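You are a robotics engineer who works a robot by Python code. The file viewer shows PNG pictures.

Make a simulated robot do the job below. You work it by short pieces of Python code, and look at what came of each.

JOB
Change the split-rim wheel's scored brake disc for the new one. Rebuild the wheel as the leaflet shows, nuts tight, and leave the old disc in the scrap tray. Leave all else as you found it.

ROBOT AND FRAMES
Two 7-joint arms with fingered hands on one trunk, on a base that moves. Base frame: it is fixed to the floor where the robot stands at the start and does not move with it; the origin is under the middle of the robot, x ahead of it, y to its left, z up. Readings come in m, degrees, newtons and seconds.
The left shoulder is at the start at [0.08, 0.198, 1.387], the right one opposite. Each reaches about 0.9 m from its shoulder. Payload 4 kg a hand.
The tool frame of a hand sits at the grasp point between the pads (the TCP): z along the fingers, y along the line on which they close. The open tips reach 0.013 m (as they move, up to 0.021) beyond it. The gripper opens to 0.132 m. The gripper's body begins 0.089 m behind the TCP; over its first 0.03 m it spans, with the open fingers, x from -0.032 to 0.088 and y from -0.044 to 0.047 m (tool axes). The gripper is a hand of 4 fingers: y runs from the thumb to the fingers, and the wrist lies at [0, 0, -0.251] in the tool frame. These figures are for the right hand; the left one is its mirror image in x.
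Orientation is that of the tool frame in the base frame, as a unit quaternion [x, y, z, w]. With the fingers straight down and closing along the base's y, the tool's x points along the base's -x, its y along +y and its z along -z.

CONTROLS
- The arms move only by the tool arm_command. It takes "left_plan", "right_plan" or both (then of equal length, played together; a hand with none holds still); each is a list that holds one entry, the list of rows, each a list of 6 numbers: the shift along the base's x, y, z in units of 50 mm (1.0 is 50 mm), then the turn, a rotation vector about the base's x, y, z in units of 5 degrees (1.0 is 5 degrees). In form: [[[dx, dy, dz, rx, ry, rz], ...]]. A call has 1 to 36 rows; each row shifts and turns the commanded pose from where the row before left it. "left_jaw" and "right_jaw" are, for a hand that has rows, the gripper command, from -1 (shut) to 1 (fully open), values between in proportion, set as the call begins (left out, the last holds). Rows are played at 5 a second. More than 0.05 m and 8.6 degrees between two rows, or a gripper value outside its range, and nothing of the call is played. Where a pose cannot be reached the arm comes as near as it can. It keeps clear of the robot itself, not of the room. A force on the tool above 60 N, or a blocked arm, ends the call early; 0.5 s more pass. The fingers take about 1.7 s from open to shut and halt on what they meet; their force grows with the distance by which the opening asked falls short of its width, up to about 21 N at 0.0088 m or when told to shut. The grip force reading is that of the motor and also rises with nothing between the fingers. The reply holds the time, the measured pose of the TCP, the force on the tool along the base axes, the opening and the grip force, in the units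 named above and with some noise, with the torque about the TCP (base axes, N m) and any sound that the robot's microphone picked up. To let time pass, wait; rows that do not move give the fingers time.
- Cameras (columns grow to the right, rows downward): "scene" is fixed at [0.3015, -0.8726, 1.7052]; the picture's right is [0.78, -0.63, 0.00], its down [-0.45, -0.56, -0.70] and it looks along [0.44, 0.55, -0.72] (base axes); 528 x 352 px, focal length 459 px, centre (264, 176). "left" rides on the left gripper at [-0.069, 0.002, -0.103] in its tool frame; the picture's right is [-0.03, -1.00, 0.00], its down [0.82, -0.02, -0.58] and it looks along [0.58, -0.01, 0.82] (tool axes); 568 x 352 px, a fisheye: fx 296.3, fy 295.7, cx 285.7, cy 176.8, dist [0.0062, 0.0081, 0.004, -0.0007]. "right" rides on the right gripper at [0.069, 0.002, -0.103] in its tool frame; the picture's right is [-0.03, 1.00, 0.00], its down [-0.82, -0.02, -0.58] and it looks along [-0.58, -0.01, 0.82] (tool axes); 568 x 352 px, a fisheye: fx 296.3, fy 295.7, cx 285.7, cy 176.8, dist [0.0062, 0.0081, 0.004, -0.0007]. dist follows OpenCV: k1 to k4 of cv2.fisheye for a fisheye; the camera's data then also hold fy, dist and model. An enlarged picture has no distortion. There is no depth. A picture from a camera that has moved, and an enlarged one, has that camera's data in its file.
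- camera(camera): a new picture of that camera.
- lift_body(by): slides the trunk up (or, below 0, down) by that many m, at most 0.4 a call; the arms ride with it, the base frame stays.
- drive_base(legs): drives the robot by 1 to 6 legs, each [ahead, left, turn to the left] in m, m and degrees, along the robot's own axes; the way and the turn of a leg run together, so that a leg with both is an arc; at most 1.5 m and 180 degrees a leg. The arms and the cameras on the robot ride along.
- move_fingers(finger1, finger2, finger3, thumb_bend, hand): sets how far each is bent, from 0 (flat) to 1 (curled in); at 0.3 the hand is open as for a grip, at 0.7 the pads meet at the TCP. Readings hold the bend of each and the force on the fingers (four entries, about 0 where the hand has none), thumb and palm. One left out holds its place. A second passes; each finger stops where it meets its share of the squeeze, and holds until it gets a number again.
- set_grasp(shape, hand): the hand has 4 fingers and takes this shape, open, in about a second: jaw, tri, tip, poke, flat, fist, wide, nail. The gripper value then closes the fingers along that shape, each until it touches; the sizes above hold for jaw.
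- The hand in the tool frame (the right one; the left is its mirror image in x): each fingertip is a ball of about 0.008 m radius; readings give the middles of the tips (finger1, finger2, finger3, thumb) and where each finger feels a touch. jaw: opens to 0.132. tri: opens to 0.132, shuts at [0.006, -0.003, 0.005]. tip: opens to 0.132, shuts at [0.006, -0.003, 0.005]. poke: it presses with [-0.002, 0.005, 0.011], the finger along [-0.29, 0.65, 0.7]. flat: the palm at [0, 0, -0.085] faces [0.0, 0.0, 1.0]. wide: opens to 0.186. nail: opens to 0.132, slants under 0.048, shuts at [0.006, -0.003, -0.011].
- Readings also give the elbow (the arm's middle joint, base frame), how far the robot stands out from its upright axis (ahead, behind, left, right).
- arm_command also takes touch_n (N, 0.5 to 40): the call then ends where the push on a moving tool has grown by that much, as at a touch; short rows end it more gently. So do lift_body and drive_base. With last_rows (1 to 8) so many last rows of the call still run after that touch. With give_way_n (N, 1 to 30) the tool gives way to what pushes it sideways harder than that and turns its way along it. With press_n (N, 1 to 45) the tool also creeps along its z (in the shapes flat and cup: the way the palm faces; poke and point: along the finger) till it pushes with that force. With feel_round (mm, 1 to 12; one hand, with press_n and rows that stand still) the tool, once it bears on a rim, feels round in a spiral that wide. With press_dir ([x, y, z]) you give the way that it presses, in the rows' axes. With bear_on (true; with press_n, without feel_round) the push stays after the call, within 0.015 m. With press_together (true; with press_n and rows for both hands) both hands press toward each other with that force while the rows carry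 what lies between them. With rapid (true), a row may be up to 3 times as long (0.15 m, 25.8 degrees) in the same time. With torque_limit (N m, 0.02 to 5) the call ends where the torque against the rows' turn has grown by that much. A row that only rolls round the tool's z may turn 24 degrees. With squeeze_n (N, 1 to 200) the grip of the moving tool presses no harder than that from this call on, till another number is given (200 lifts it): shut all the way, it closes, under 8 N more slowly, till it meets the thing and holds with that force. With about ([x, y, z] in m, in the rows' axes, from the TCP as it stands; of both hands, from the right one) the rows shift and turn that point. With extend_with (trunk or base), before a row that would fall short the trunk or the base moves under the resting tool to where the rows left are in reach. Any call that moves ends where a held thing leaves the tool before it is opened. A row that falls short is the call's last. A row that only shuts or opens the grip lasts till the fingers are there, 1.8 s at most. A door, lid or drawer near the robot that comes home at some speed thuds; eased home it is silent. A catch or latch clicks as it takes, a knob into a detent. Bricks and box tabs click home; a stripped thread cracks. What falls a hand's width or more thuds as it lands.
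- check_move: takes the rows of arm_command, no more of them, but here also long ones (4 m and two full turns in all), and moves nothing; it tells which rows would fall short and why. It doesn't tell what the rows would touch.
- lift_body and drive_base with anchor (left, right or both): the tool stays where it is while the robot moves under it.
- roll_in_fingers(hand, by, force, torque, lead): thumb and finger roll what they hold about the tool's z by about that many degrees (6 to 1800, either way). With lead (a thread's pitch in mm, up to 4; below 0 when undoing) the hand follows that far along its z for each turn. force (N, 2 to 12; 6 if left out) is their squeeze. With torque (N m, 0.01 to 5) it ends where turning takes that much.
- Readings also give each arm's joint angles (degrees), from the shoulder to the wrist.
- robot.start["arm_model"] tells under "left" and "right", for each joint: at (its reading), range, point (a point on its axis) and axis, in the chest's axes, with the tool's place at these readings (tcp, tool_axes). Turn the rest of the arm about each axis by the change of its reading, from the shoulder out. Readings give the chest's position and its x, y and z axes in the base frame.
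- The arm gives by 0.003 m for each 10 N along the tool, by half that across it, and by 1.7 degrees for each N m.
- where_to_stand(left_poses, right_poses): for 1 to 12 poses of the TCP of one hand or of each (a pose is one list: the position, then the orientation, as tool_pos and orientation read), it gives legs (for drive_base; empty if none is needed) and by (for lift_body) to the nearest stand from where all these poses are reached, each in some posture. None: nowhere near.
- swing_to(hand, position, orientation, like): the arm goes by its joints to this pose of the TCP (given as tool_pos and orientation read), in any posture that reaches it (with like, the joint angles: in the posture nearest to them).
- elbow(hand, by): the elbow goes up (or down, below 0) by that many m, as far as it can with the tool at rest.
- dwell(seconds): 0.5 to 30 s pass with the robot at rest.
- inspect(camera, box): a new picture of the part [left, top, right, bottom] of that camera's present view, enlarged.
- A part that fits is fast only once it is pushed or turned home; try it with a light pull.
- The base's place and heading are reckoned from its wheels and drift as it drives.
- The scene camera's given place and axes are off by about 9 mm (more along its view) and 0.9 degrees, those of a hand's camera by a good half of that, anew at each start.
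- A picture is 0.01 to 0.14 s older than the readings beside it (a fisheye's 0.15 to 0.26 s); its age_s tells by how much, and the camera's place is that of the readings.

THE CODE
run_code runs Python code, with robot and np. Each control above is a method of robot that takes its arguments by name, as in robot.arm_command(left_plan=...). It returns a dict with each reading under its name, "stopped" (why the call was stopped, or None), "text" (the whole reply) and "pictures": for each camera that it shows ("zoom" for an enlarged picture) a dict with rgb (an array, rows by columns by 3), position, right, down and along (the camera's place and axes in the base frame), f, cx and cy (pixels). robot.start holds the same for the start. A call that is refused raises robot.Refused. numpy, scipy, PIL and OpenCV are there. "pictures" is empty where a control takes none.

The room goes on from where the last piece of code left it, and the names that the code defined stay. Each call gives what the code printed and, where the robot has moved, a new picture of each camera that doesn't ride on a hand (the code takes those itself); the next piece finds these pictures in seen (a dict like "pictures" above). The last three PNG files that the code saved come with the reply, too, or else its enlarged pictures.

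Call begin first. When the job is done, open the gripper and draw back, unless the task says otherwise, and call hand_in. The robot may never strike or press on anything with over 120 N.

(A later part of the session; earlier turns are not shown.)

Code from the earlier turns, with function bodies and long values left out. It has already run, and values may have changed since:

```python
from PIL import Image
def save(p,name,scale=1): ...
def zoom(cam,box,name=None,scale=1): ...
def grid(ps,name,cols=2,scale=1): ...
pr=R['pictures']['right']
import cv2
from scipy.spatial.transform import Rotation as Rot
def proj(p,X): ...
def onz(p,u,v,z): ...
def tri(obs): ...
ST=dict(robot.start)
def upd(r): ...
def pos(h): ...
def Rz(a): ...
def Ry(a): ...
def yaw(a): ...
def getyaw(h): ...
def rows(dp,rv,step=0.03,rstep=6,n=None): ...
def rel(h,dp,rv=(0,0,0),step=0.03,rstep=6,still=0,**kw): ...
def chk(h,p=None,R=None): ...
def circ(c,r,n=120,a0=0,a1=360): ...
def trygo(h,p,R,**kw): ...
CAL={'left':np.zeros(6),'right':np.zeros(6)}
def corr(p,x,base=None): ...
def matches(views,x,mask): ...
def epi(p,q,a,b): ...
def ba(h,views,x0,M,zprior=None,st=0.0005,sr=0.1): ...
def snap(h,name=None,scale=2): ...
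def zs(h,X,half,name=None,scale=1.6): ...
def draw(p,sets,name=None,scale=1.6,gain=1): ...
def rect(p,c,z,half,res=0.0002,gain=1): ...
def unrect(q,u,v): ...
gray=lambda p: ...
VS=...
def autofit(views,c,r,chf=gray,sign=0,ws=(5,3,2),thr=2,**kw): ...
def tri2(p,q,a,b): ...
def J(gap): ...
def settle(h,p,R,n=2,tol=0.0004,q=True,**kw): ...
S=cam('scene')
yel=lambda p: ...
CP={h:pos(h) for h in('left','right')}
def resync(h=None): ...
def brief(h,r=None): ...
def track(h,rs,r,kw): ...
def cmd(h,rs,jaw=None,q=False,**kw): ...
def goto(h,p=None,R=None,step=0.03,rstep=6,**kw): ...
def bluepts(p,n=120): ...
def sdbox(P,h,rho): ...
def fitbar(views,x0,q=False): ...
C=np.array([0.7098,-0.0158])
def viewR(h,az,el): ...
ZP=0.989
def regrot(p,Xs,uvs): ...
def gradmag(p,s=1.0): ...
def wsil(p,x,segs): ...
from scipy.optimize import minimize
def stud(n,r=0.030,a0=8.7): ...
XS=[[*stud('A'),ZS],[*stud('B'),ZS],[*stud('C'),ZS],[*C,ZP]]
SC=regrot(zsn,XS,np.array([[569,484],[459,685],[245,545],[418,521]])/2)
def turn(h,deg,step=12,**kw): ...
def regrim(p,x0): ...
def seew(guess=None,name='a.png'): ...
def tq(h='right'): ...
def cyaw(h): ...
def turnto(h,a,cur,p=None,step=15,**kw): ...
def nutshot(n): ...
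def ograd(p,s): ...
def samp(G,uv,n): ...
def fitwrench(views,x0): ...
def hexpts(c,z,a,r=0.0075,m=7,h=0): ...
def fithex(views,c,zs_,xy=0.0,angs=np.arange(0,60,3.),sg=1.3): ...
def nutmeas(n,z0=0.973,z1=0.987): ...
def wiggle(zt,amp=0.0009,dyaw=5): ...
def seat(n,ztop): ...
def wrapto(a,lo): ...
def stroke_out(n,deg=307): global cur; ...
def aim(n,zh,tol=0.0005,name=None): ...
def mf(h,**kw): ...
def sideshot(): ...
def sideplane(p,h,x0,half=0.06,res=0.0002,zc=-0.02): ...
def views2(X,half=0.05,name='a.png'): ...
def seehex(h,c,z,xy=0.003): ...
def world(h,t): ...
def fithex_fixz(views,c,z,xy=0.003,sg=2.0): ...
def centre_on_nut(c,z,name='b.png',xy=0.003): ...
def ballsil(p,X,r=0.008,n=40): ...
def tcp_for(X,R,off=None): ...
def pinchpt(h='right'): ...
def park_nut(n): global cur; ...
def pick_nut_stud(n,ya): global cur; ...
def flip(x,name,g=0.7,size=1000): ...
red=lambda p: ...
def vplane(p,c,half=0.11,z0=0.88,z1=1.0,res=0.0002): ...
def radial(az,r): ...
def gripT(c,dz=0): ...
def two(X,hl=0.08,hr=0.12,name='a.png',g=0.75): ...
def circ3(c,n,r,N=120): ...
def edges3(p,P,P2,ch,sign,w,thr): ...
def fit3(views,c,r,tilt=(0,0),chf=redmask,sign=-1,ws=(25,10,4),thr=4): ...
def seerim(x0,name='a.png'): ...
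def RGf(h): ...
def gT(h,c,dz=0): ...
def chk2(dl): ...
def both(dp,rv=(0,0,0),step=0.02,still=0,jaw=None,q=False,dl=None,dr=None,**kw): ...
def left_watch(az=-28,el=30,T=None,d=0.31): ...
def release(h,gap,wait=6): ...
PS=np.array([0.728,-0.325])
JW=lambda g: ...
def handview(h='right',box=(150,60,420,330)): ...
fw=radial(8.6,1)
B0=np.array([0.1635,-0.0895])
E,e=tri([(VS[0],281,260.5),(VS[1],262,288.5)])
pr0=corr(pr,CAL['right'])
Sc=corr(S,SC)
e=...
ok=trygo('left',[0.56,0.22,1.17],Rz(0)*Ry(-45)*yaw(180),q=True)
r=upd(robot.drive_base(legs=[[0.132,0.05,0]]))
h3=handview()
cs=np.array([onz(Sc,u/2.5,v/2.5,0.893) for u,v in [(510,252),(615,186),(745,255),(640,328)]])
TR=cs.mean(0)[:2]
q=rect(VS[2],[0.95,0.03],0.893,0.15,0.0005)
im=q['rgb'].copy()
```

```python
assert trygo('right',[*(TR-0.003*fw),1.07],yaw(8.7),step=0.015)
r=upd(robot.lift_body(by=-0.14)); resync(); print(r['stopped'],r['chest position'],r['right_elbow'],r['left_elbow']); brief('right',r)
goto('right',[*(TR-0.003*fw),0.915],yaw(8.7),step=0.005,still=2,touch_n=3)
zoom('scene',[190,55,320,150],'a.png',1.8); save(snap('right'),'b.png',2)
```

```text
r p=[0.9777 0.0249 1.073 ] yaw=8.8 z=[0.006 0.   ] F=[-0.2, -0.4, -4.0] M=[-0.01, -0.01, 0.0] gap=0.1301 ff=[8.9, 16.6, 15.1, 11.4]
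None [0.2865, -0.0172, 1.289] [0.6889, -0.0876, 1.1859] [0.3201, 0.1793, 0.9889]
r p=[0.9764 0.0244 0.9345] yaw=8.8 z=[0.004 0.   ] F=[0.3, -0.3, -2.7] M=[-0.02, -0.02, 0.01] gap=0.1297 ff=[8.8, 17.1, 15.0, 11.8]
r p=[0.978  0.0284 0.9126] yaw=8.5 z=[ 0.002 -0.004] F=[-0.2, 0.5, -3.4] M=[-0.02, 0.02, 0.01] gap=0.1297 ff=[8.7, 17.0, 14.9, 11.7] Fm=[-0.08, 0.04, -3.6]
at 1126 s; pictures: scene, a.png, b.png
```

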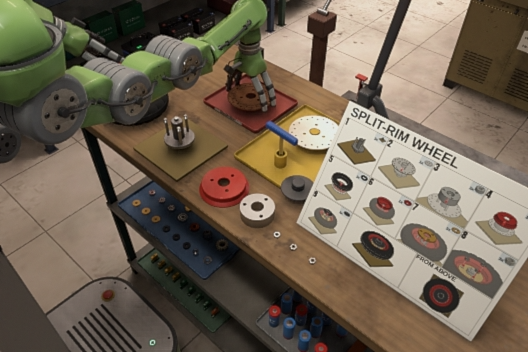

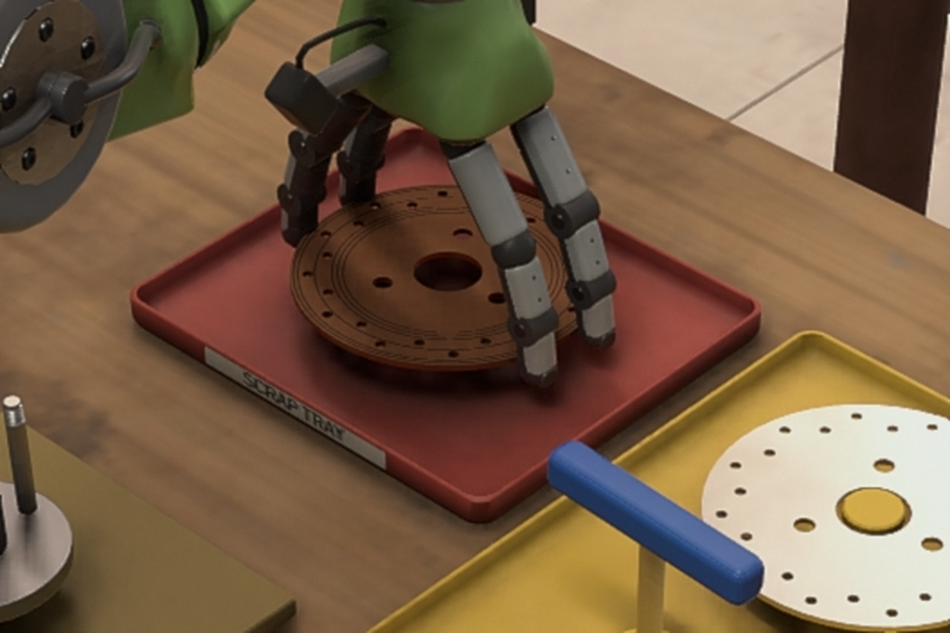

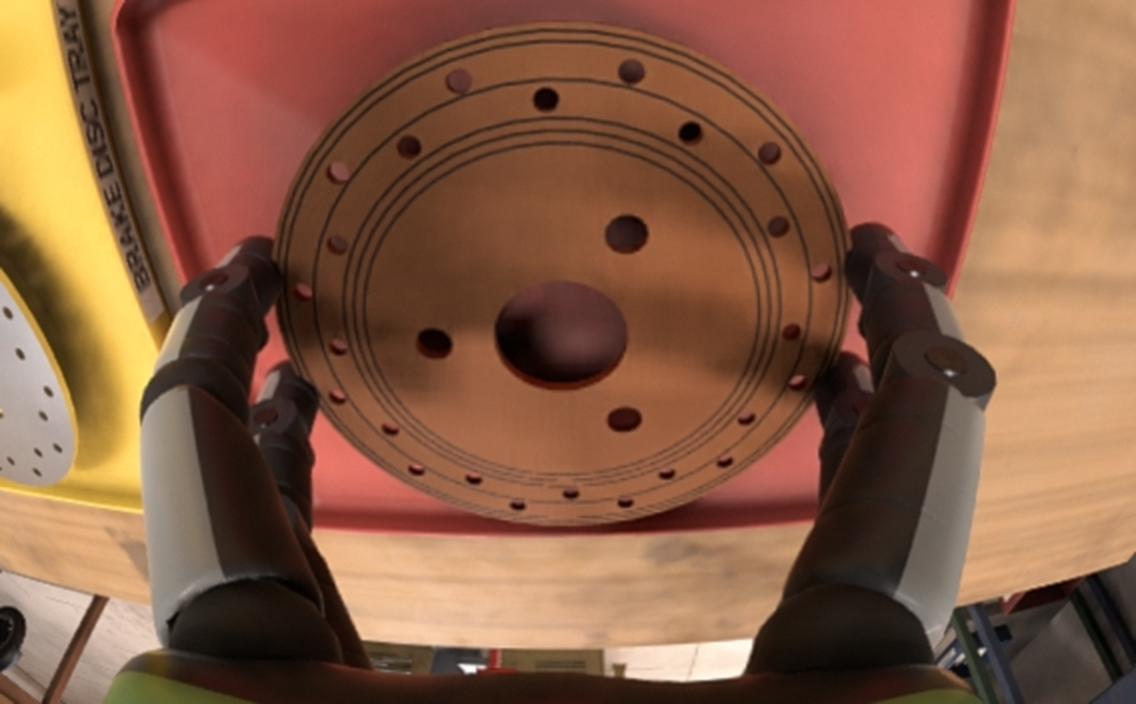

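```python
r=rel('right',[0,0,-0.02],step=0.0015,touch_n=2)
rel('right',[0,0,0.001],q=True)
r=cmd('right',[[0]*6]*6,jaw=JW(0.139),squeeze_n=4)
r=cmd('right',[[0]*6]*6,jaw=JW(0.15))
zoom('scene',[190,55,320,150],'b.png',1.5)
release('right',0.155)
rel('right',[0,0,0.03],step=0.006,touch_n=3)
r=upd(robot.lift_body(by=0.13)); resync(); brief('right',r)
zoom('scene',[190,55,320,150],'a.png',1.5);
```

```text
r p=[0.9788 0.0287 0.895 ] yaw=8.5 z=[ 0.002 -0.002] F=[-0.1, -0.8, -1.5] M=[-0.03, 0.03, 0.02] gap=0.1297 ff=[9.1, 17.3, 15.0, 12.4]
r p=[0.9775 0.0285 0.8956] yaw=8.4 z=[ 0.004 -0.004] F=[-0.4, -0.3, -0.7] M=[0.01, -0.04, 0.0] gap=0.1353 ff=[0.0, 0.1, 0.0, 0.1] Fm=[-0.01, 0.02, -0.1]
r p=[0.9778 0.0281 0.8954] yaw=8.4 z=[ 0.002 -0.002] F=[0.8, -0.5, -0.2] M=[-0.02, 0.05, -0.02] gap=0.1499 ff=[0.1, 0.0, 0.1, 0.1] Fm=[0.01, -0.02, -0.01]
r p=[0.9789 0.0297 0.9249] yaw=8.5 z=[ 0.004 -0.004] F=[-0.3, -0.3, -0.6] M=[0.0, 0.03, 0.04] gap=0.1531 ff=[0.1, 0.0, 0.0, 0.1]
r p=[0.9776 0.0285 1.0549] yaw=8.5 z=[ 0.002 -0.004] F=[-0.1, -0.4, 0.3] M=[0.0, -0.02, 0.01] gap=0.1531 ff=[0.0, 0.1, 0.0, 0.0]
at 1139 s; pictures: scene, b.png, a.png
```

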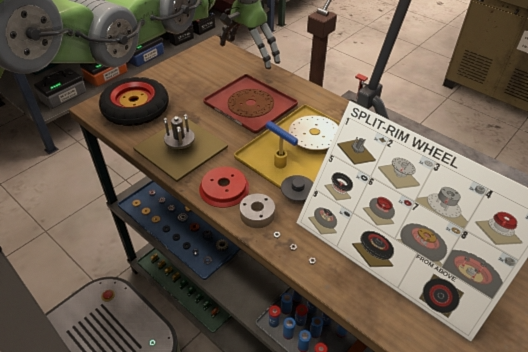

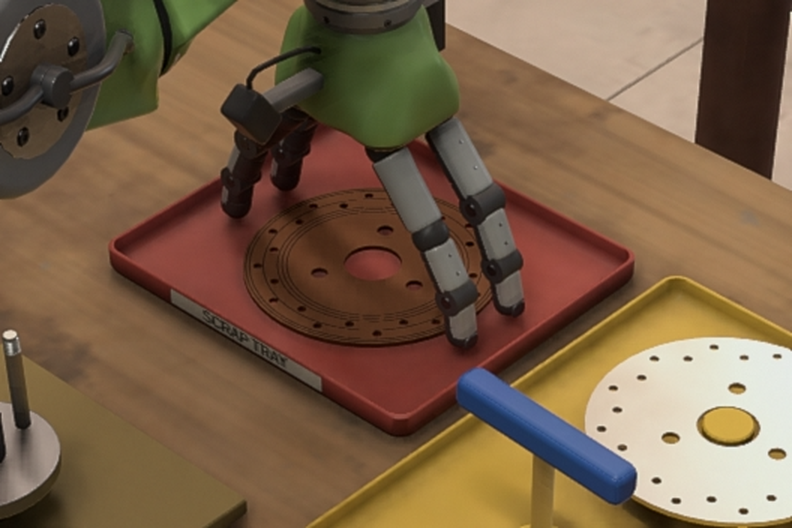

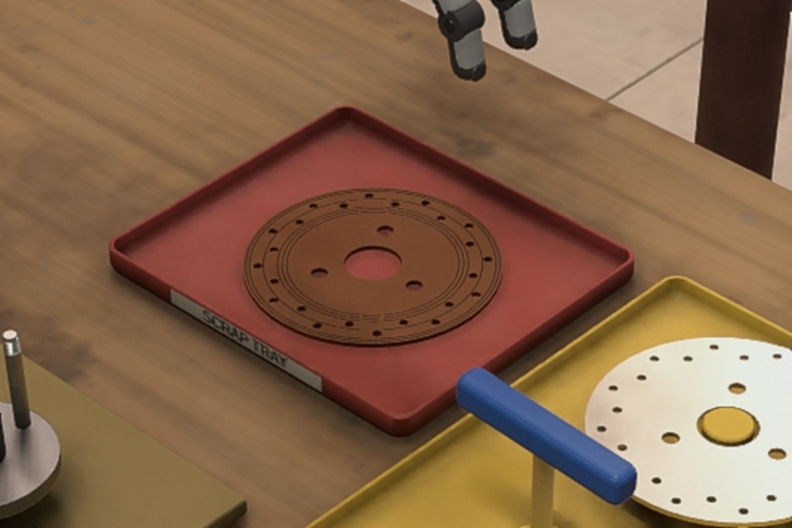

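```python
def patpts(x,circles,m=16):
    "x: centre xyz, yaw deg, tilt nx, ny; circles: (R, ang, r)"
    n=np.array([x[4],x[5],1.]);n/=np.linalg.norm(n); Rm=Rot.from_rotvec(np.cross([0,0,1],n)).as_matrix()@Rz(x[3]).as_matrix()
    P=[];T=[]
    for R_,a,r in circles:
        k_=m if r<0.01 else (2*m if r<0.03 else 4*m); t=np.linspace(0,2*np.pi,k_,endpoint=False)
        P.append(np.stack([R_*np.cos(np.radians(a))+r*np.cos(t),R_*np.sin(np.radians(a))+r*np.sin(t),0*t],1)); T.append(np.stack([-np.sin(t),np.cos(t),0*t],1))
    return np.concatenate(P)@Rm.T+x[:3],np.concatenate(T)@Rm.T
def PAT(outer): return [(0,0,0.0156),(0.03,0,0.0045),(0.03,120,0.0045),(0.03,240,0.0045)]+([(0,0,outer)] if outer else [])
def fitpat(views,x0,circles,free=(0,1,2,3,4,5),search=(0.003,0),sgs=(4,2,1)):
    x0=np.array(x0,float); sc=np.array([.001,.001,.001,2,.02,.02]); free=list(free)
    def X(y): x=x0.copy(); x[free]+=y*sc[free]; return x
    o=np.arange(-search[0],search[0]+1e-9,0.001)*1000; an=np.arange(-search[1],search[1]+1e-9,3)/2
    cands=[]
    for i in o:
        for j in o:
            for a in an:
                v=np.array([i,j,0,a,0,0.]); cands.append(v[free])
    for sg in sgs:
        G=[ograd(p,sg) for p in views]
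        def cost(y):
            P,T=patpts(X(y),circles); s=0
            for p,g in zip(views,G):
                uv=proj(p,P); t=proj(p,P+T*0.0002)-uv; t/=np.linalg.norm(t,axis=1)[:,None]
                s-=np.sqrt(np.minimum(samp(g,uv-.5,np.stack([t[:,1],-t[:,0]],1)),1.5/sg)+1e-9).mean()
            return s
        cands=sorted(cands,key=cost)[:2]; n=len(free)
        res=[minimize(cost,s,method='Nelder-Mead',options=dict(initial_simplex=np.vstack([s,s+np.eye(n)*sg/5]),xatol=.03,fatol=1e-4,maxfev=60*n)) for s in cands]
        cands=[min(res,key=lambda r:r.fun).x]
    return X(cands[0])
ND=np.array([1.0153,-0.2086,0.9094])
assert trygo('right',[0.985,-0.10,1.07],yaw(8.7),q=True,jaw=JW(0.16),squeeze_n=200)
assert trygo('right',[0.975,-0.215,1.07],yaw(8.7),q=True,still=3)
n1=zs('right',ND,0.08)
r=upd(robot.lift_body(by=-0.03)); resync()
assert trygo('right',[*ND[:2],1.04],yaw(8.7),q=True,still=3)
n2=zs('right',ND,0.08)
xn=fitpat([n2],[*ND,60,0,0],PAT(0.07),free=(0,1,3),search=(0.004,60)); print(xn)
xn=fitpat([n1,n2],xn,PAT(0.07),free=(0,1,2,3),search=(0.001,0)); print(xn)
grid([draw(p,[patpts(xn,PAT(0.07))[0]],scale=1.3) for p in(n1,n2)],'a.png')
```

```text
[ 1.0205 -0.2071  0.9094 38.441   0.      0.    ]
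[ 1.021  -0.2071  0.9072 38.2728  0.      0.    ]
at 1145 s; pictures: scene, a.png
```

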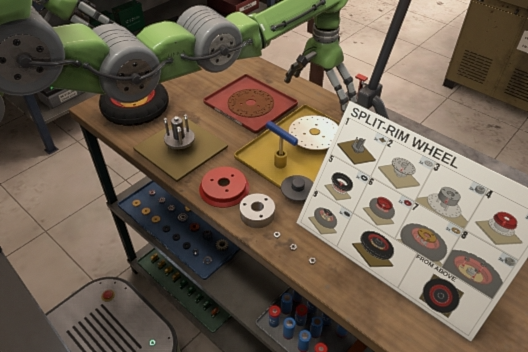

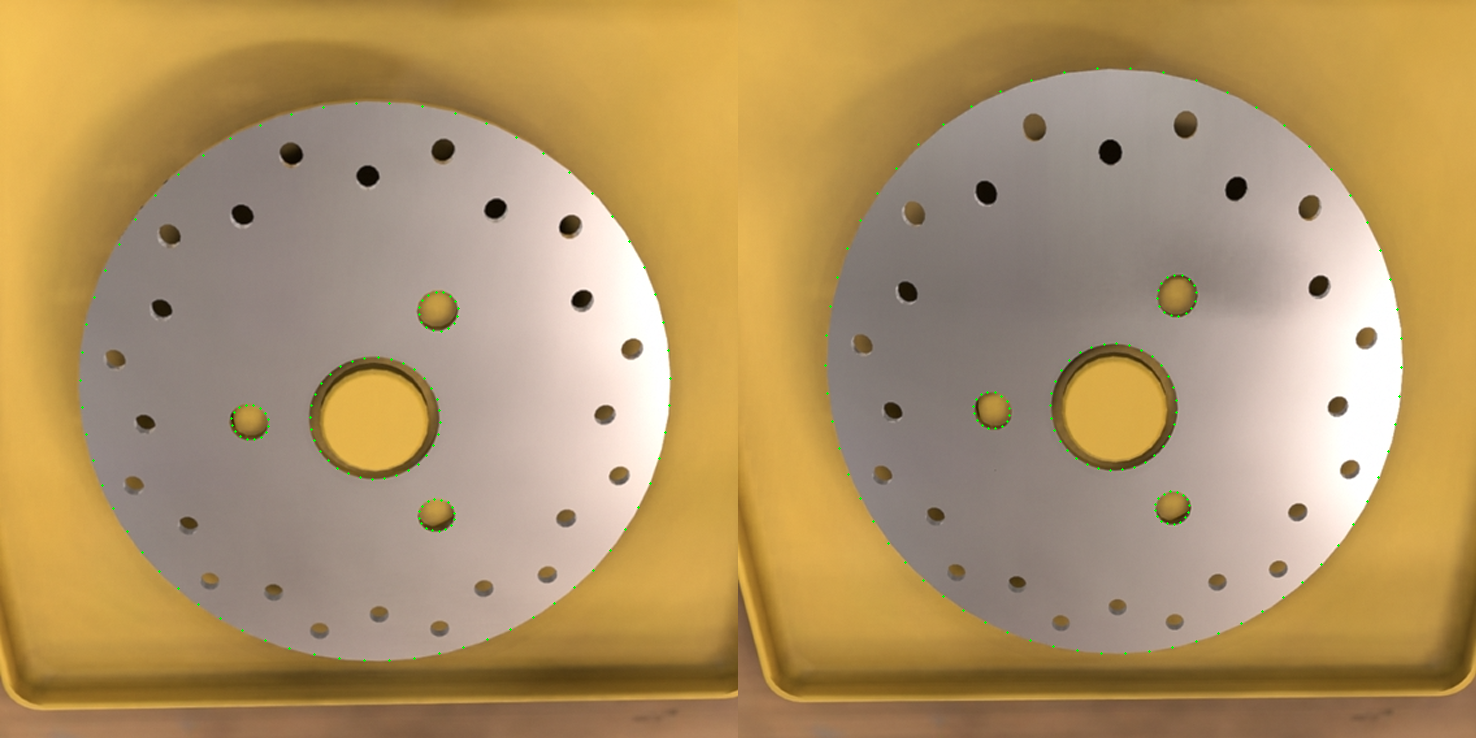

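```python
ND=xn[:3].copy()
assert trygo('right',[*ND[:2],1.05],yaw(8.7),q=True)
r=upd(robot.lift_body(by=1.275-ST['chest position'][2])); resync(); brief('right',r); print(r['chest position'],r['right_elbow'],r['left_tool_pos'])
goto('right',[*ND[:2],0.935],yaw(8.7),q=True,still=3)
n3=zs('right',ND,0.085)
xn=fitpat([n3],xn,PAT(0.07),free=(0,1,2,3),search=(0.002,0)); print(xn,pos('right'))
e=xn[:2]-pos('right')[:2]; rel('right',[*e,0],q=True)
r=rel('right',[0,0,0.9022-CP['right'][2]],step=0.003,touch_n=2.5,still=2)
r=cmd('right',[[0]*6]*6,jaw=-1,squeeze_n=14); print(ST['right_fingertips'])
zoom('scene',[250,90,370,175],'b.png',1.5)
for i in range(4):
    r=rel('right',[0,0,0.003],step=0.001,still=3)
    F=np.array(ST['right_mean force'])
    if r['stopped'] or abs(F[2])>10 or ST['right_finger_gap']<0.12: break
zoom('scene',[250,90,370,175],'a.png',1.5);
```

```text
r p=[ 1.0219 -0.2067  0.937 ] yaw=8.9 z=[-0.004 -0.002] F=[0.4, 0.6, -0.6] M=[0.0, -0.02, 0.02] gap=0.1601 ff=[0.1, 0.0, 0.1, 0.0]
[0.2872, -0.0181, 1.276] [0.7116, -0.2011, 1.1844] [0.6819, 0.2882, 1.0193]
[ 1.0202 -0.2065  0.9089 38.0705  0.      0.    ] [ 1.0215 -0.2066  0.9345]
r p=[ 1.0205 -0.2076  0.902 ] yaw=8.8 z=[0.004 0.004] F=[-0.2, 0.0, -0.1] M=[0.01, -0.03, -0.05] gap=0.1601 ff=[0.1, 0.0, 0.1, 0.1] Fm=[-0.14, -0.13, 0.19]
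r p=[ 1.0204 -0.2068  0.9023] yaw=8.8 z=[0.004 0.006] F=[1.3, 1.2, 3.0] M=[0.01, 0.02, 0.02] gap=0.1301 ff=[14.3, 13.8, 13.3, 14.3] Fm=[0.7, 0.41, 1.27]
[[0.0183, 0.0736, 0.0052], [-0.0189, 0.0724, 0.0065], [-0.0183, -0.0736, 0.0048], [0.019, -0.076, 0.004]]
r p=[ 1.0208 -0.2063  0.9044] yaw=8.8 z=[0.002 0.004] F=[0.3, -0.2, -3.1] M=[0.0, -0.01, 0.01] gap=0.13 ff=[14.1, 14.1, 13.3, 14.6] Fm=[-0.22, 0.09, -2.45]
r p=[ 1.0198 -0.2074  0.9069] yaw=8.6 z=[0.004 0.004] F=[0.2, 0.8, -2.6] M=[-0.02, -0.05, 0.0] gap=0.1298 ff=[14.9, 14.0, 14.1, 14.6] Fm=[-0.02, 0.17, -3.19]
r p=[ 1.0194 -0.2079  0.9107] yaw=8.6 z=[0.004 0.004] F=[-0.1, 0.1, -2.6] M=[0.04, 0.01, -0.04] gap=0.1296 ff=[14.8, 13.9, 14.0, 14.7] Fm=[-0.19, 0.29, -3.25]
r p=[ 1.0183 -0.2067  0.9134] yaw=8.6 z=[0.004 0.004] F=[0.7, 0.2, -3.0] M=[0.01, -0.01, 0.0] gap=0.1296 ff=[14.8, 14.0, 14.1, 14.5] Fm=[0.21, 0.15, -2.86]
at 1160 s; pictures: scene, b.png, a.png
```

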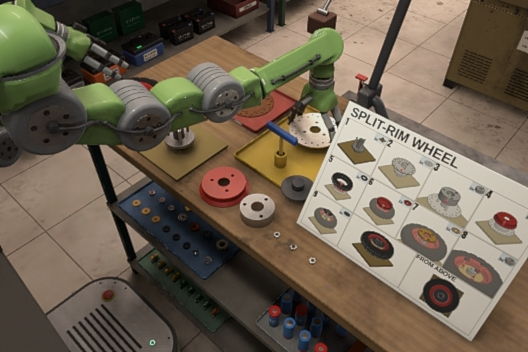

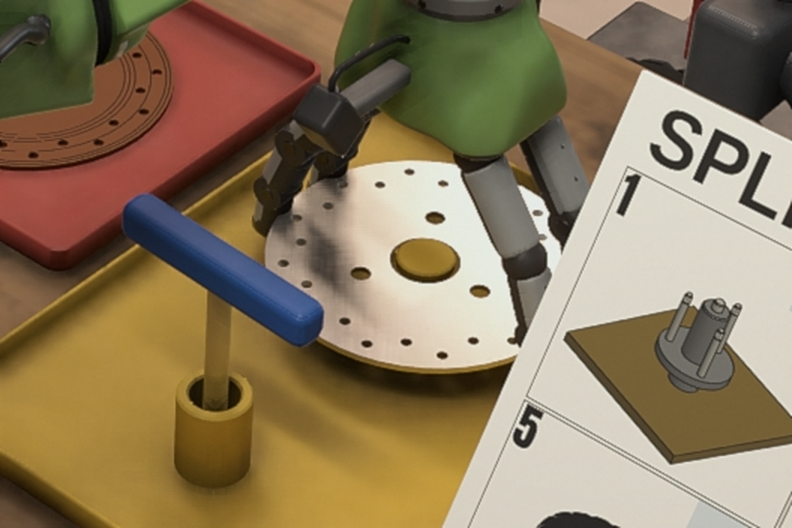

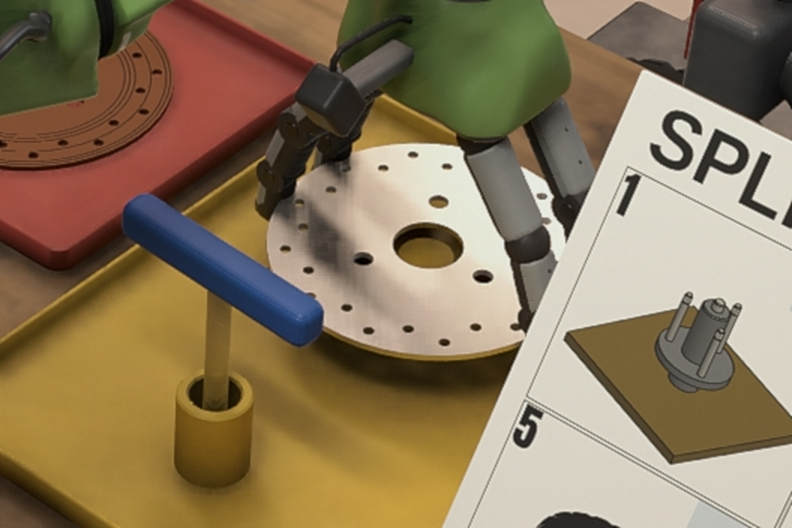

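```python
r=upd(robot.lift_body(by=0.152)); resync(); brief('right',r); print(r['chest position'])
assert trygo('right',[0.93,-0.03,1.066],yaw(8.7),step=0.015)
r=upd(robot.drive_base(legs=[[-0.128,-0.05,0]])); resync(); print(r['stopped'],r['robot x, y, heading'],r['chest position'],r['chest axes'][0]); brief('right',r)
turnto('right',99.1,8.7,[0.80,-0.10,1.066],step=5); cur=99.1
left_watch(T=[*C,0.975])
zl=zs('left',[*C,0.97],0.06,'a.png',1.8)
```

```text
r p=[ 1.0201 -0.2086  1.0642] yaw=8.6 z=[0.004 0.004] F=[-0.2, 0.0, -3.7] M=[0.0, -0.03, 0.01] gap=0.1293 ff=[15.2, 14.0, 13.5, 15.4]
[0.2869, -0.0174, 1.4223]
r p=[ 0.9304 -0.0292  1.0685] yaw=8.8 z=[ 0.    -0.004] F=[-0.3, -0.5, -3.2] M=[-0.01, 0.0, 0.01] gap=0.1292 ff=[15.1, 13.5, 13.1, 15.8]
None [0.1634, -0.0873, 8.4] [0.1651, -0.0875, 1.4226] [0.9889, 0.1485, -0.0003]
r p=[ 0.8111 -0.0995  1.0666] yaw=8.8 z=[ 0.    -0.002] F=[0.0, -0.2, -3.3] M=[0.03, 0.01, 0.0] gap=0.1292 ff=[15.1, 13.4, 13.0, 15.8]
r p=[ 0.8    -0.0989  1.0674] yaw=99.2 z=[ 0.002 -0.004] F=[-0.5, 0.7, -4.2] M=[0.04, 0.02, -0.02] gap=0.129 ff=[15.6, 13.3, 12.8, 16.3]
at 1176 s; pictures: scene, a.png
```

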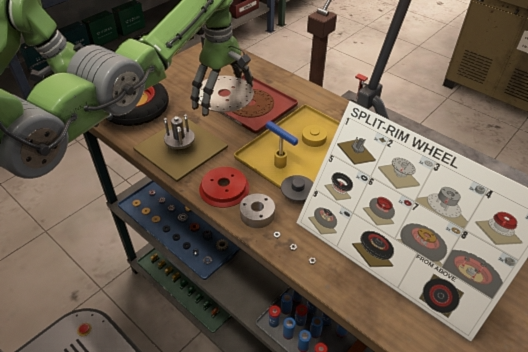

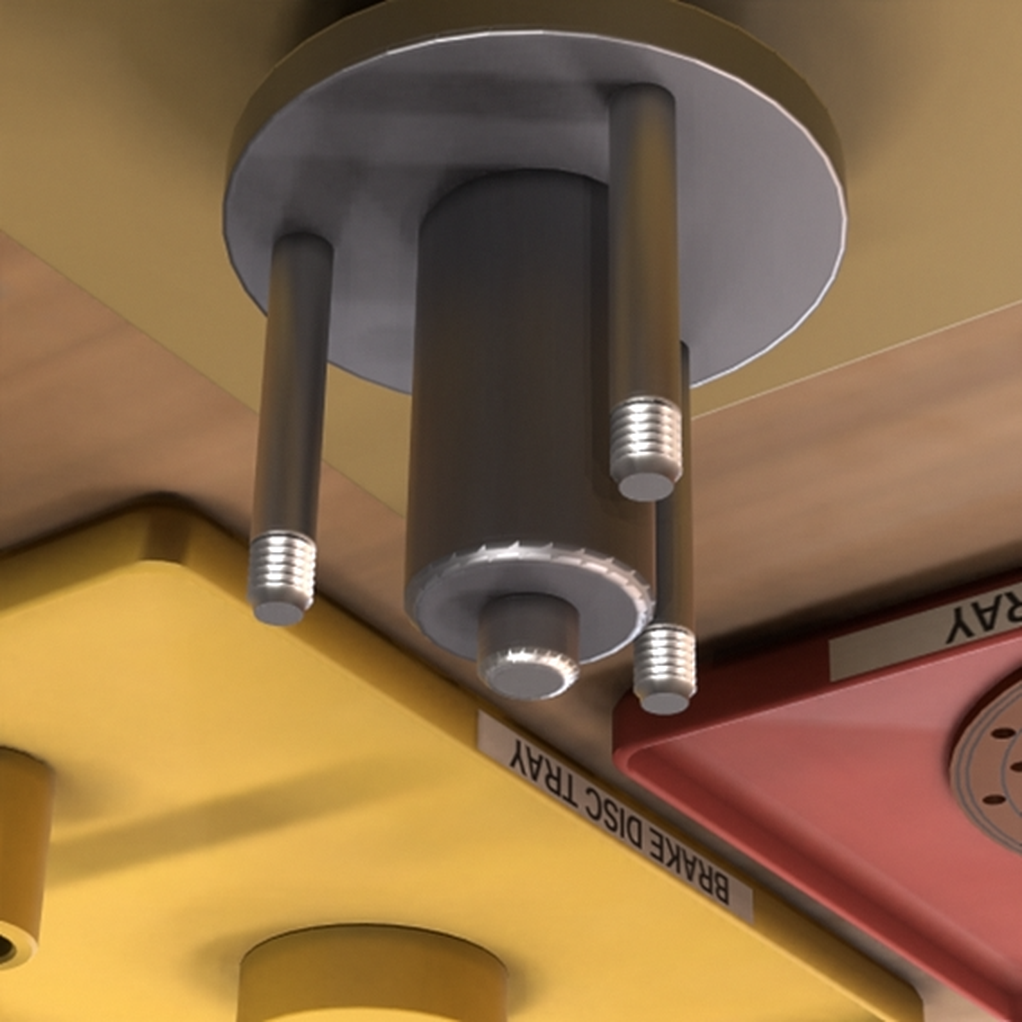

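```python
tips=np.array([[665,702],[279,613],[646,486],[527,680]])/1.8
print([np.round((onz(zl,u,v,X[2])-X)*1000,1) for (u,v),X in zip(tips,XS)])
goto('right',[*C,1.03],yaw(99.1),step=0.015,q=True)
goto('right',[*C,0.994],yaw(99.1),step=0.005,still=3,touch_n=2)
def hubpat(): return [(0.03,0,0.0028),(0.03,120,0.0028),(0.03,240,0.0028)]
def seepart(x0,outer,name='a.png',free=(0,1,2,3,4,5),hl=0.075,hr=0.05,search=(0.003,3)):
    a=zs('left',x0[:3],hl); b=zs('right',x0[:3],hr)
    xa=fitpat([b],x0,PAT(outer),free=(0,1,2,3),search=search)
    x=fitpat([a,b],xa,PAT(outer),free=free,search=(0,0),sgs=(2,1))
    print('right only',xa,'\nboth',x)
    if name: grid([{'rgb':draw(p,[patpts(xx,PAT(outer))[0],XS],scale=1.3)['rgb'][::-1,::-1]} for p,xx in((a,x),(b,xa))],name)
    return xa,x,a,b
xa,xd,a,b=seepart([*pos('right')[:2],pos('right')[2]+0.006,8.7,0,0],0.07)
```

```text
[array([ 6. , -0.3,  0. ]), array([ 5.7, -1.3,  0. ]), array([ 5. , -0.2,  0. ]), array([ 6.1, -1. ,  0. ])]
r p=[ 0.7101 -0.0139  0.995 ] yaw=99.2 z=[ 0.002 -0.004] F=[0.2, 0.1, -3.7] M=[0.04, -0.01, 0.02] gap=0.1289 ff=[15.9, 12.8, 12.5, 16.2] Fm=[0.2, 0.18, -3.19]
right only [ 0.7108 -0.018   1.0005  8.8965  0.      0.    ] 
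both [ 0.7111 -0.0186  1.0017  8.5492 -0.0017 -0.0038]
at 1181 s; pictures: scene, a.png
```

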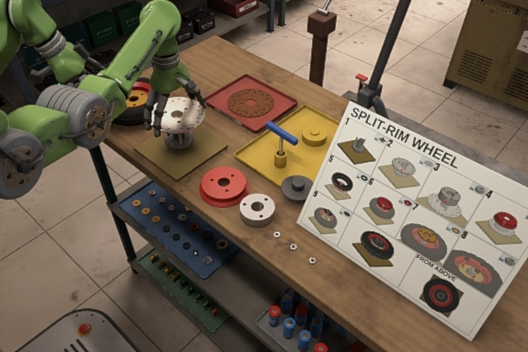

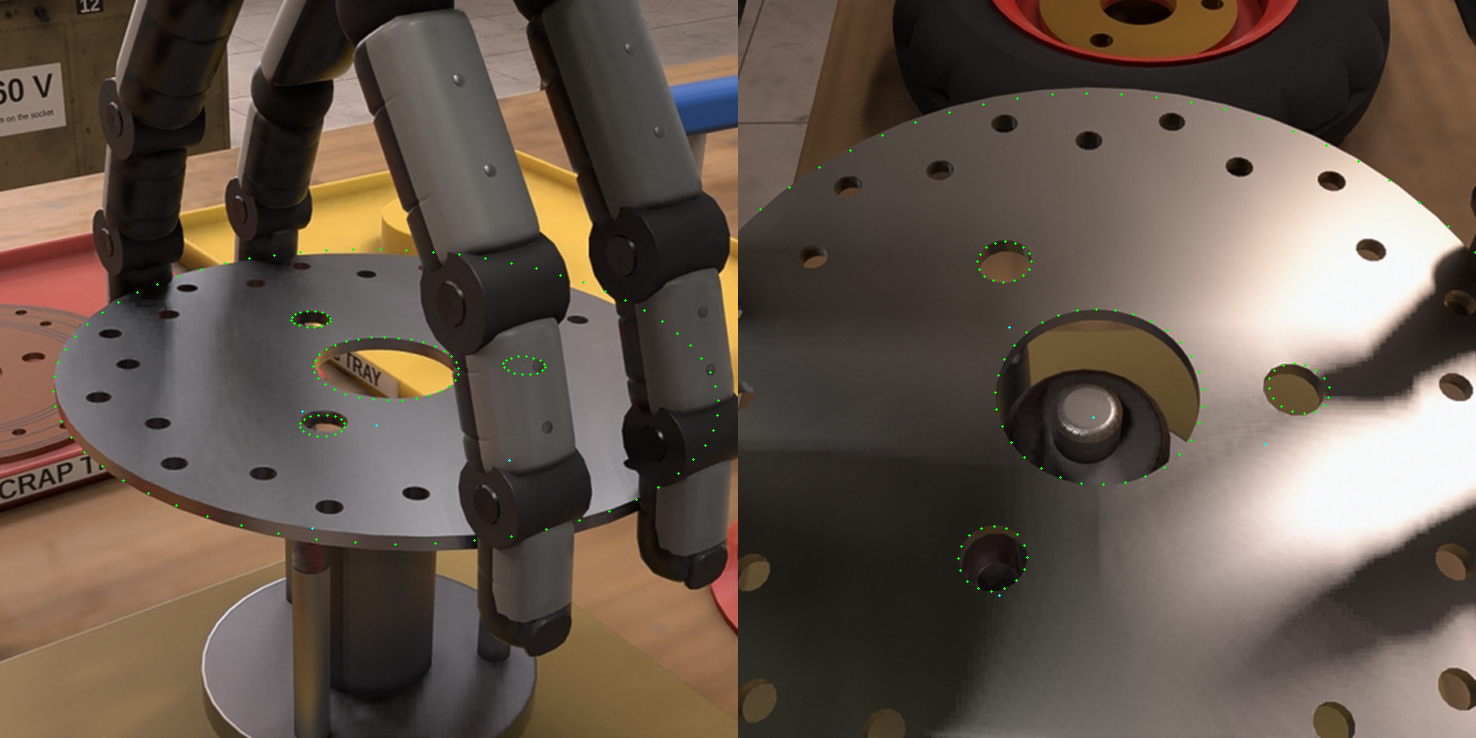

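```python
rel('right',[-0.0014,0.0035,0],q=True)
r=rel('right',[0,0,-0.0145],step=0.002,touch_n=2,still=3)
def fitone(p,c,r,search=0.004,sgs=(3,1.5)):
    return fitpat([p],[*c,0,0,0],[(0,0,r)],free=(0,1),search=(search,0),sgs=sgs)[:3]
def relview(outer,dz=0.006,name='a.png',hr=0.05,yaw0=8.7,off=(0,0)):
    p=pos('right'); x0=[p[0]+off[0],p[1]+off[1],p[2]+dz,yaw0,0,0]
    b=zs('right',x0[:3],hr)
    xa=fitpat([b],x0,PAT(outer),free=(0,1,2,3),search=(0.003,3))
    hub=fitpat([b],[*C,ZP-0.001,0,0,0],[(0,0,0.0058)],free=(0,1),search=(0.004,0),sgs=(3,1.5))
    print('part',xa,'peg',hub[:3],'err mm',np.round((hub[:2]-xa[:2])*1000,1))
    sh=np.r_[hub[:2]-C,0]
    im=draw(b,[patpts(xa,PAT(outer))[0],circ(hub[:3],0.0058,24),circ([*hub[:2],0.978],0.0148,36)]+[np.concatenate([circ(np.array(X)+sh,0.003,12) for X in XS[:3]])],scale=1.8,gain=1.3)['rgb'][::-1,::-1]
    Image.fromarray(im).save(name)
    return xa,hub
xa,hub=relview(0.07,off=(0.001,-0.004))
```

```text
r p=[ 0.7085 -0.0106  0.98  ] yaw=99.2 z=[-0.001 -0.004] F=[0.4, -0.2, -3.7] M=[0.03, 0.03, 0.01] gap=0.129 ff=[16.0, 12.6, 12.2, 16.2] Fm=[-0.38, -0.41, -3.29]
part [ 0.7103 -0.0159  0.9858  8.8548  0.      0.    ] peg [ 0.711  -0.0158  0.988 ] err mm [0.7 0.2]
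at 1184 s; pictures: scene, a.png
```

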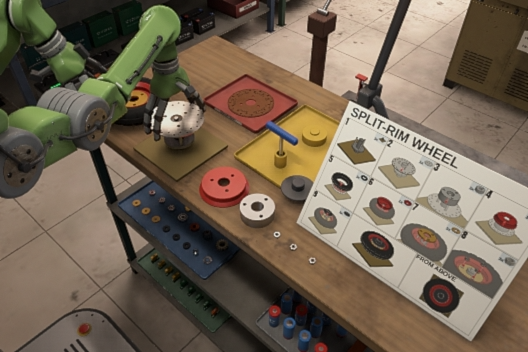

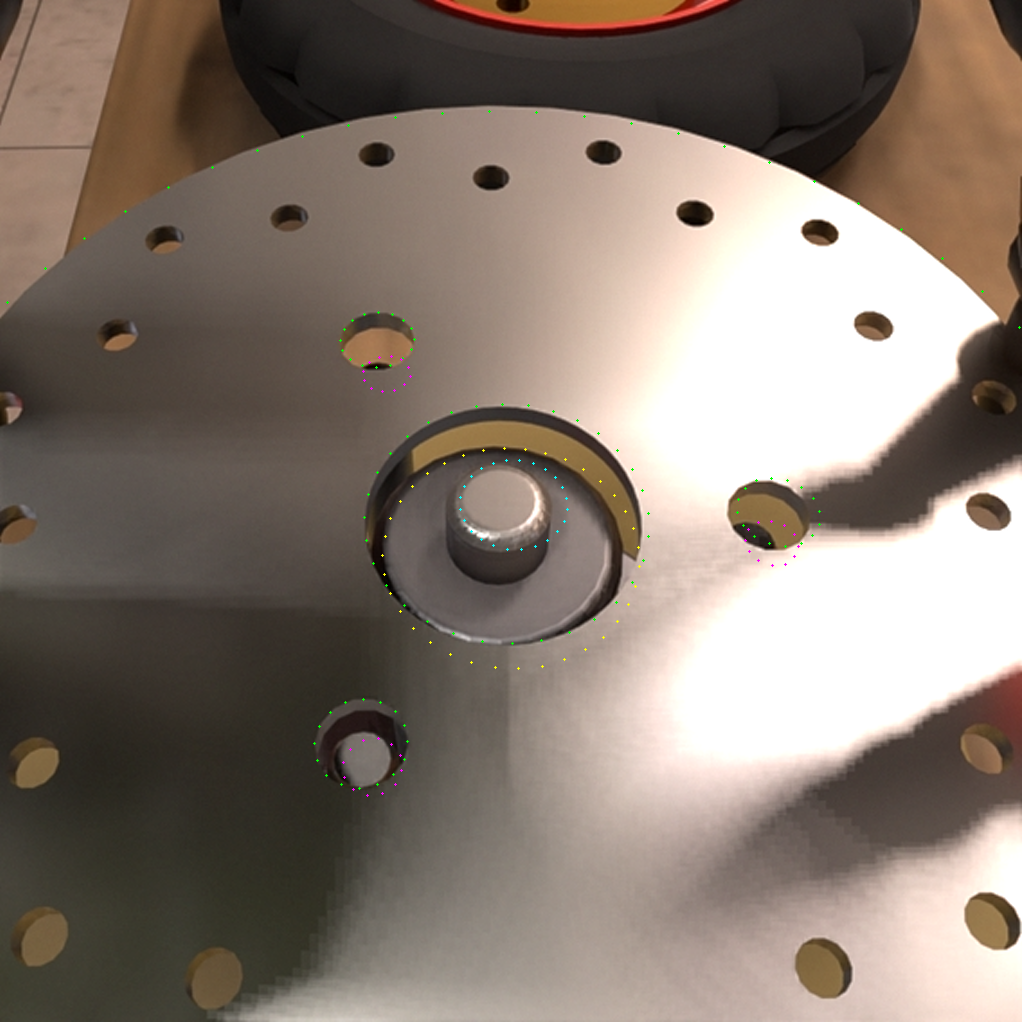

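```python
def lower(h,zt,W,chunk=0.006,step=0.001,tn=2.5,gain=0.00025,maxstops=4,verbose=True):
    "lower with force watch; W: weight when hanging (positive)"
    stops=0
    while CP[h][2]>zt+0.0003:
        d=min(chunk,CP[h][2]-zt)
        r=rel(h,[0,0,-d],step=step,touch_n=tn,q=True)
        r2=cmd(h,[[0]*6]*2,q=True); F=np.array(ST[h+'_mean force'])
        if verbose: print('  z',round(pos(h)[2],4),'F',F,'M',ST[h+'_moment'],'stop' if r['stopped'] else '')
        if np.linalg.norm(F[:2])>1.0: rel(h,[*np.clip(F[:2]*gain,-0.0008,0.0008),0],q=True)
        if r['stopped']: stops+=1
        if stops>=maxstops or F[2]>2: return False
    return True
rel('right',[-0.0004,0.0002,0],q=True)
ok=lower('right',0.962,3.2); print(ok)
two([*C,0.97],0.09,0.06);
```

```text
z 0.9738 F [-0.04 -0.46 -3.07] M [0.0, 0.03, 0.0] 
  z 0.9678 F [ 0.04 -1.   -3.4 ] M [0.02, 0.0, -0.04] 
  z 0.9623 F [-0.18 -0.07 -3.49] M [0.01, 0.04, 0.0] 
True
at 1192 s; pictures: scene, a.png
```

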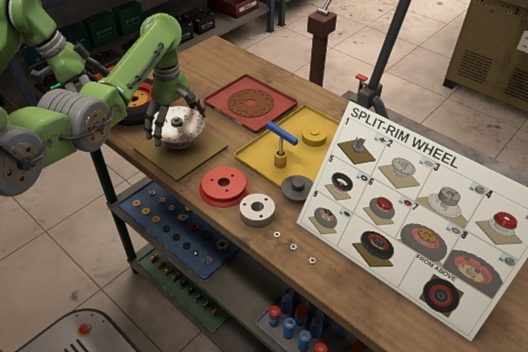

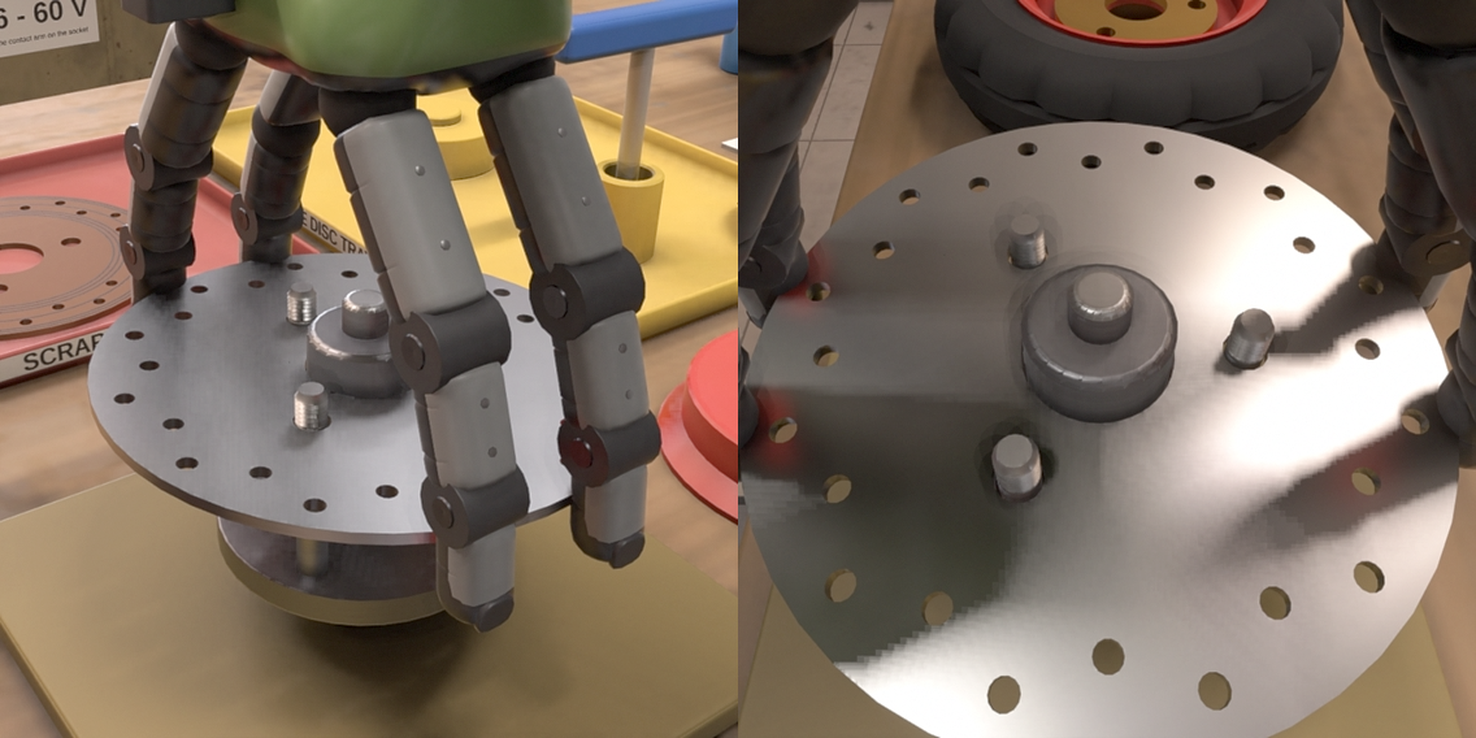

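```python
ok=lower('right',0.930,3.2,chunk=0.008,step=0.0015); print(ok)
ok=lower('right',0.919,3.2,chunk=0.002,step=0.001,maxstops=3); print(ok)
if pos('right')[2]<0.927:
    release('right',0.16)
    rel('right',[0,0,1.05-CP['right'][2]],step=0.012,q=True,still=2)
    xa,xd,a,b=seepart([*C,0.9295,8.7,0,0],0.07,hl=0.09,hr=0.09,search=(0.002,0))
```

```text
z 0.9553 F [ 0.06 -0.21 -3.27] M [-0.01, 0.01, -0.03] 
  z 0.9465 F [ 0.44 -0.94 -3.08] M [-0.01, 0.02, -0.02] 
  z 0.9396 F [-0.45  0.18 -3.23] M [0.01, -0.02, 0.0] 
  z 0.9318 F [ 0.76  1.52 -2.87] M [0.03, 0.02, -0.05] 
  z 0.9312 F [ 0.07  0.9  -3.29] M [-0.01, -0.01, 0.01] 
True
  z 0.9289 F [ 0.16 -0.09 -3.14] M [0.0, -0.01, -0.02] 
  z 0.9262 F [ 0.15  0.04 -3.25] M [0.03, 0.01, 0.03] 
  z 0.9245 F [-0.12 -0.63 -2.01] M [-0.04, -0.04, 0.03] 
  z 0.923 F [-0.24  0.07 -1.07] M [-0.09, -0.02, -0.04] 
  z 0.9218 F [-1.28  0.22  0.5 ] M [-0.09, -0.01, -0.03] 
r p=[ 0.7076 -0.0098  0.9233] yaw=99.2 z=[ 0.002 -0.007] F=[-0.2, -0.1, -0.9] M=[-0.13, -0.02, 0.01] gap=0.1291 ff=[16.5, 11.4, 11.9, 16.1] | stopped in row 2 (right hand): the force on the tool changed by as much as was asked
  z 0.9233 F [-0.28  1.   -0.17] M [-0.1, -0.01, -0.01] stop
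r p=[ 0.7077 -0.0099  0.9238] yaw=99.2 z=[-0.001 -0.007] F=[-0.5, 0.9, -0.8] M=[-0.07, -0.04, -0.06] gap=0.1291 ff=[16.0, 11.8, 11.7, 15.9] | stopped in row 2 (right hand): the force on the tool changed by as much as was asked
  z 0.923 F [-0.47  0.62 -0.49] M [-0.09, -0.07, -0.02] stop
r p=[ 0.7068 -0.0106  0.923 ] yaw=99.2 z=[-0.001 -0.007] F=[-0.4, 1.3, -1.3] M=[-0.05, -0.01, 0.01] gap=0.1284 ff=[17.2, 11.1, 11.2, 17.1] | stopped in row 2 (right hand): the force on the tool changed by as much as was asked
  z 0.9231 F [-0.27  0.77 -1.29] M [-0.09, -0.01, -0.02] stop
False
right only [ 0.7087 -0.0125  0.9255  8.6532  0.      0.    ] 
both [ 0.709  -0.0129  0.9258  9.244   0.0221 -0.0054]
at 1222 s; pictures: scene, a.png
```

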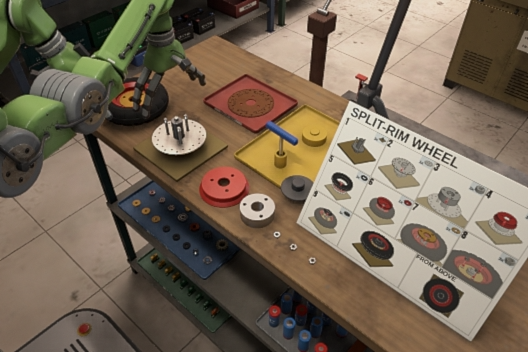

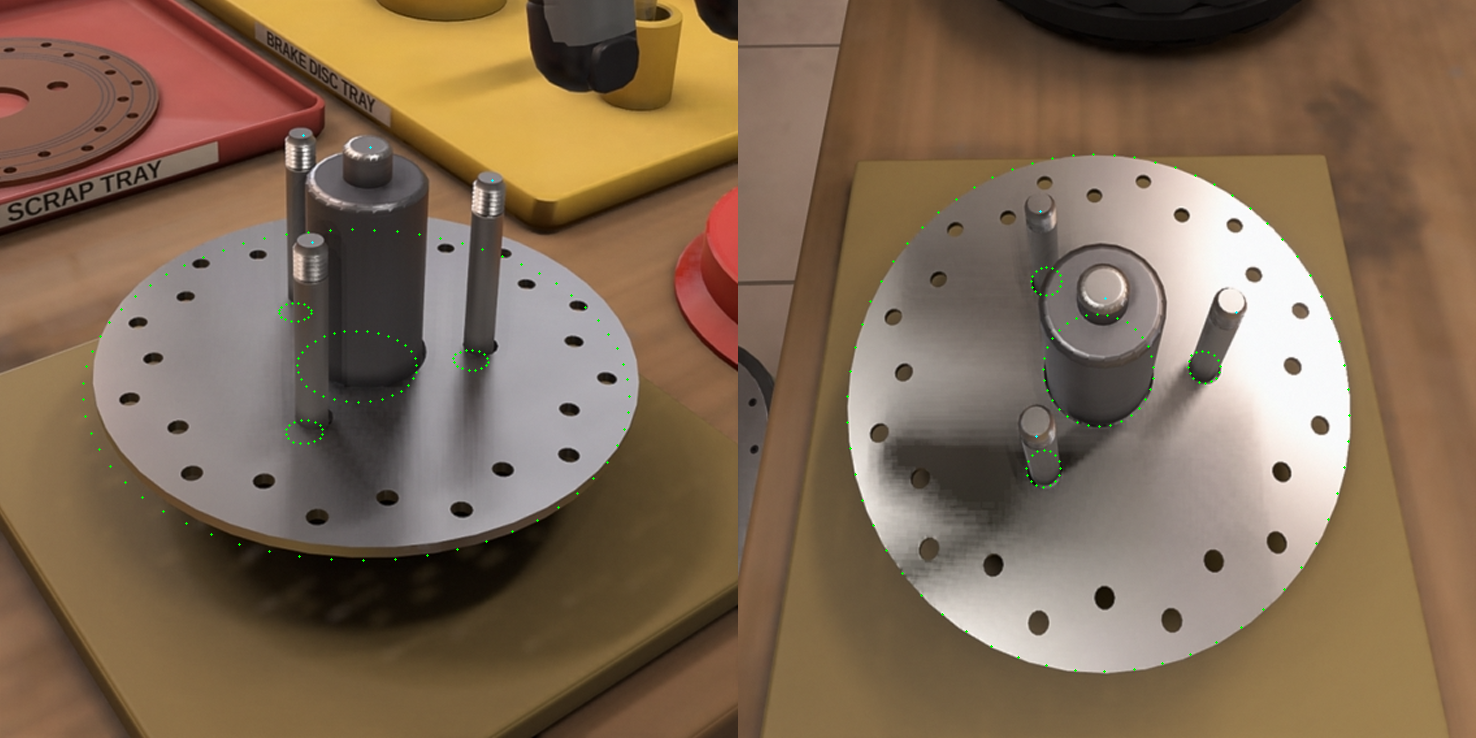

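```python
upd(robot.set_grasp(shape='jaw',hand='right'))
goto('right',[*PS,1.04],yaw(98.7),q=True,jaw=J(0.095),squeeze_n=200)
goto('right',[*PS,0.945],yaw(98.7),q=True,still=3)
b=zs('right',[*PS,0.911],0.05)
xs_=fitpat([b],[*PS,0.911,8.7,0,0],PAT(0.04),free=(0,1,3),search=(0.004,6)); print(xs_,pos('right'))
draw(b,[patpts(xs_,PAT(0.04))[0]],'b.png',1.3)
e=xs_[:2]-pos('right')[:2]; rel('right',[*e,0],q=True)
r=rel('right',[0,0,0.9055-CP['right'][2]],step=0.003,touch_n=2.5,still=2)
r=cmd('right',[[0]*6]*6,jaw=-1,squeeze_n=14)
rel('right',[0,0,0.02],step=0.004,still=3)
b=zs('right',pos('right')+[0,0,0.006],0.05)
xs_=fitpat([b],[*(pos('right')+[0,0,0.006]),8.7,0,0],PAT(0.04),free=(0,1,2,3),search=(0.003,6)); print(xs_,xs_[:3]-pos('right'),xs_[3]-getyaw('right'))
draw(b,[patpts(xs_,PAT(0.04))[0]],'a.png',1.3);
```

```text
[ 0.7288 -0.3206  0.911   8.2055  0.      0.    ] [ 0.7282 -0.3252  0.9434]
r p=[ 0.7291 -0.3197  0.905 ] yaw=98.3 z=[-0.002  0.007] F=[0.1, 0.8, 0.1] M=[0.03, -0.02, 0.03] gap=0.0925 ff=[0.0, 0.0, 0.0, 0.0] Fm=[0.22, -0.4, 0.13]
r p=[ 0.7289 -0.3197  0.9046] yaw=98.3 z=[-0.005  0.007] F=[-0.7, -1.0, -0.9] M=[0.0, 0.04, 0.0] gap=0.0667 ff=[12.0, 12.8, 11.7, 11.9] Fm=[-0.35, 0.24, -0.14]
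r p=[ 0.7301 -0.319   0.925 ] yaw=98.3 z=[-0.005  0.007] F=[1.2, 0.5, -2.3] M=[0.0, 0.0, 0.0] gap=0.0667 ff=[12.0, 12.5, 11.8, 12.1] Fm=[-0.11, 0.09, -2.68]
[ 0.7304 -0.3214  0.9291  8.8197  0.      0.    ] [ 0.0003 -0.0024  0.0041] -89.45625575785803
at 1237 s; pictures: scene, b.png, a.png
```

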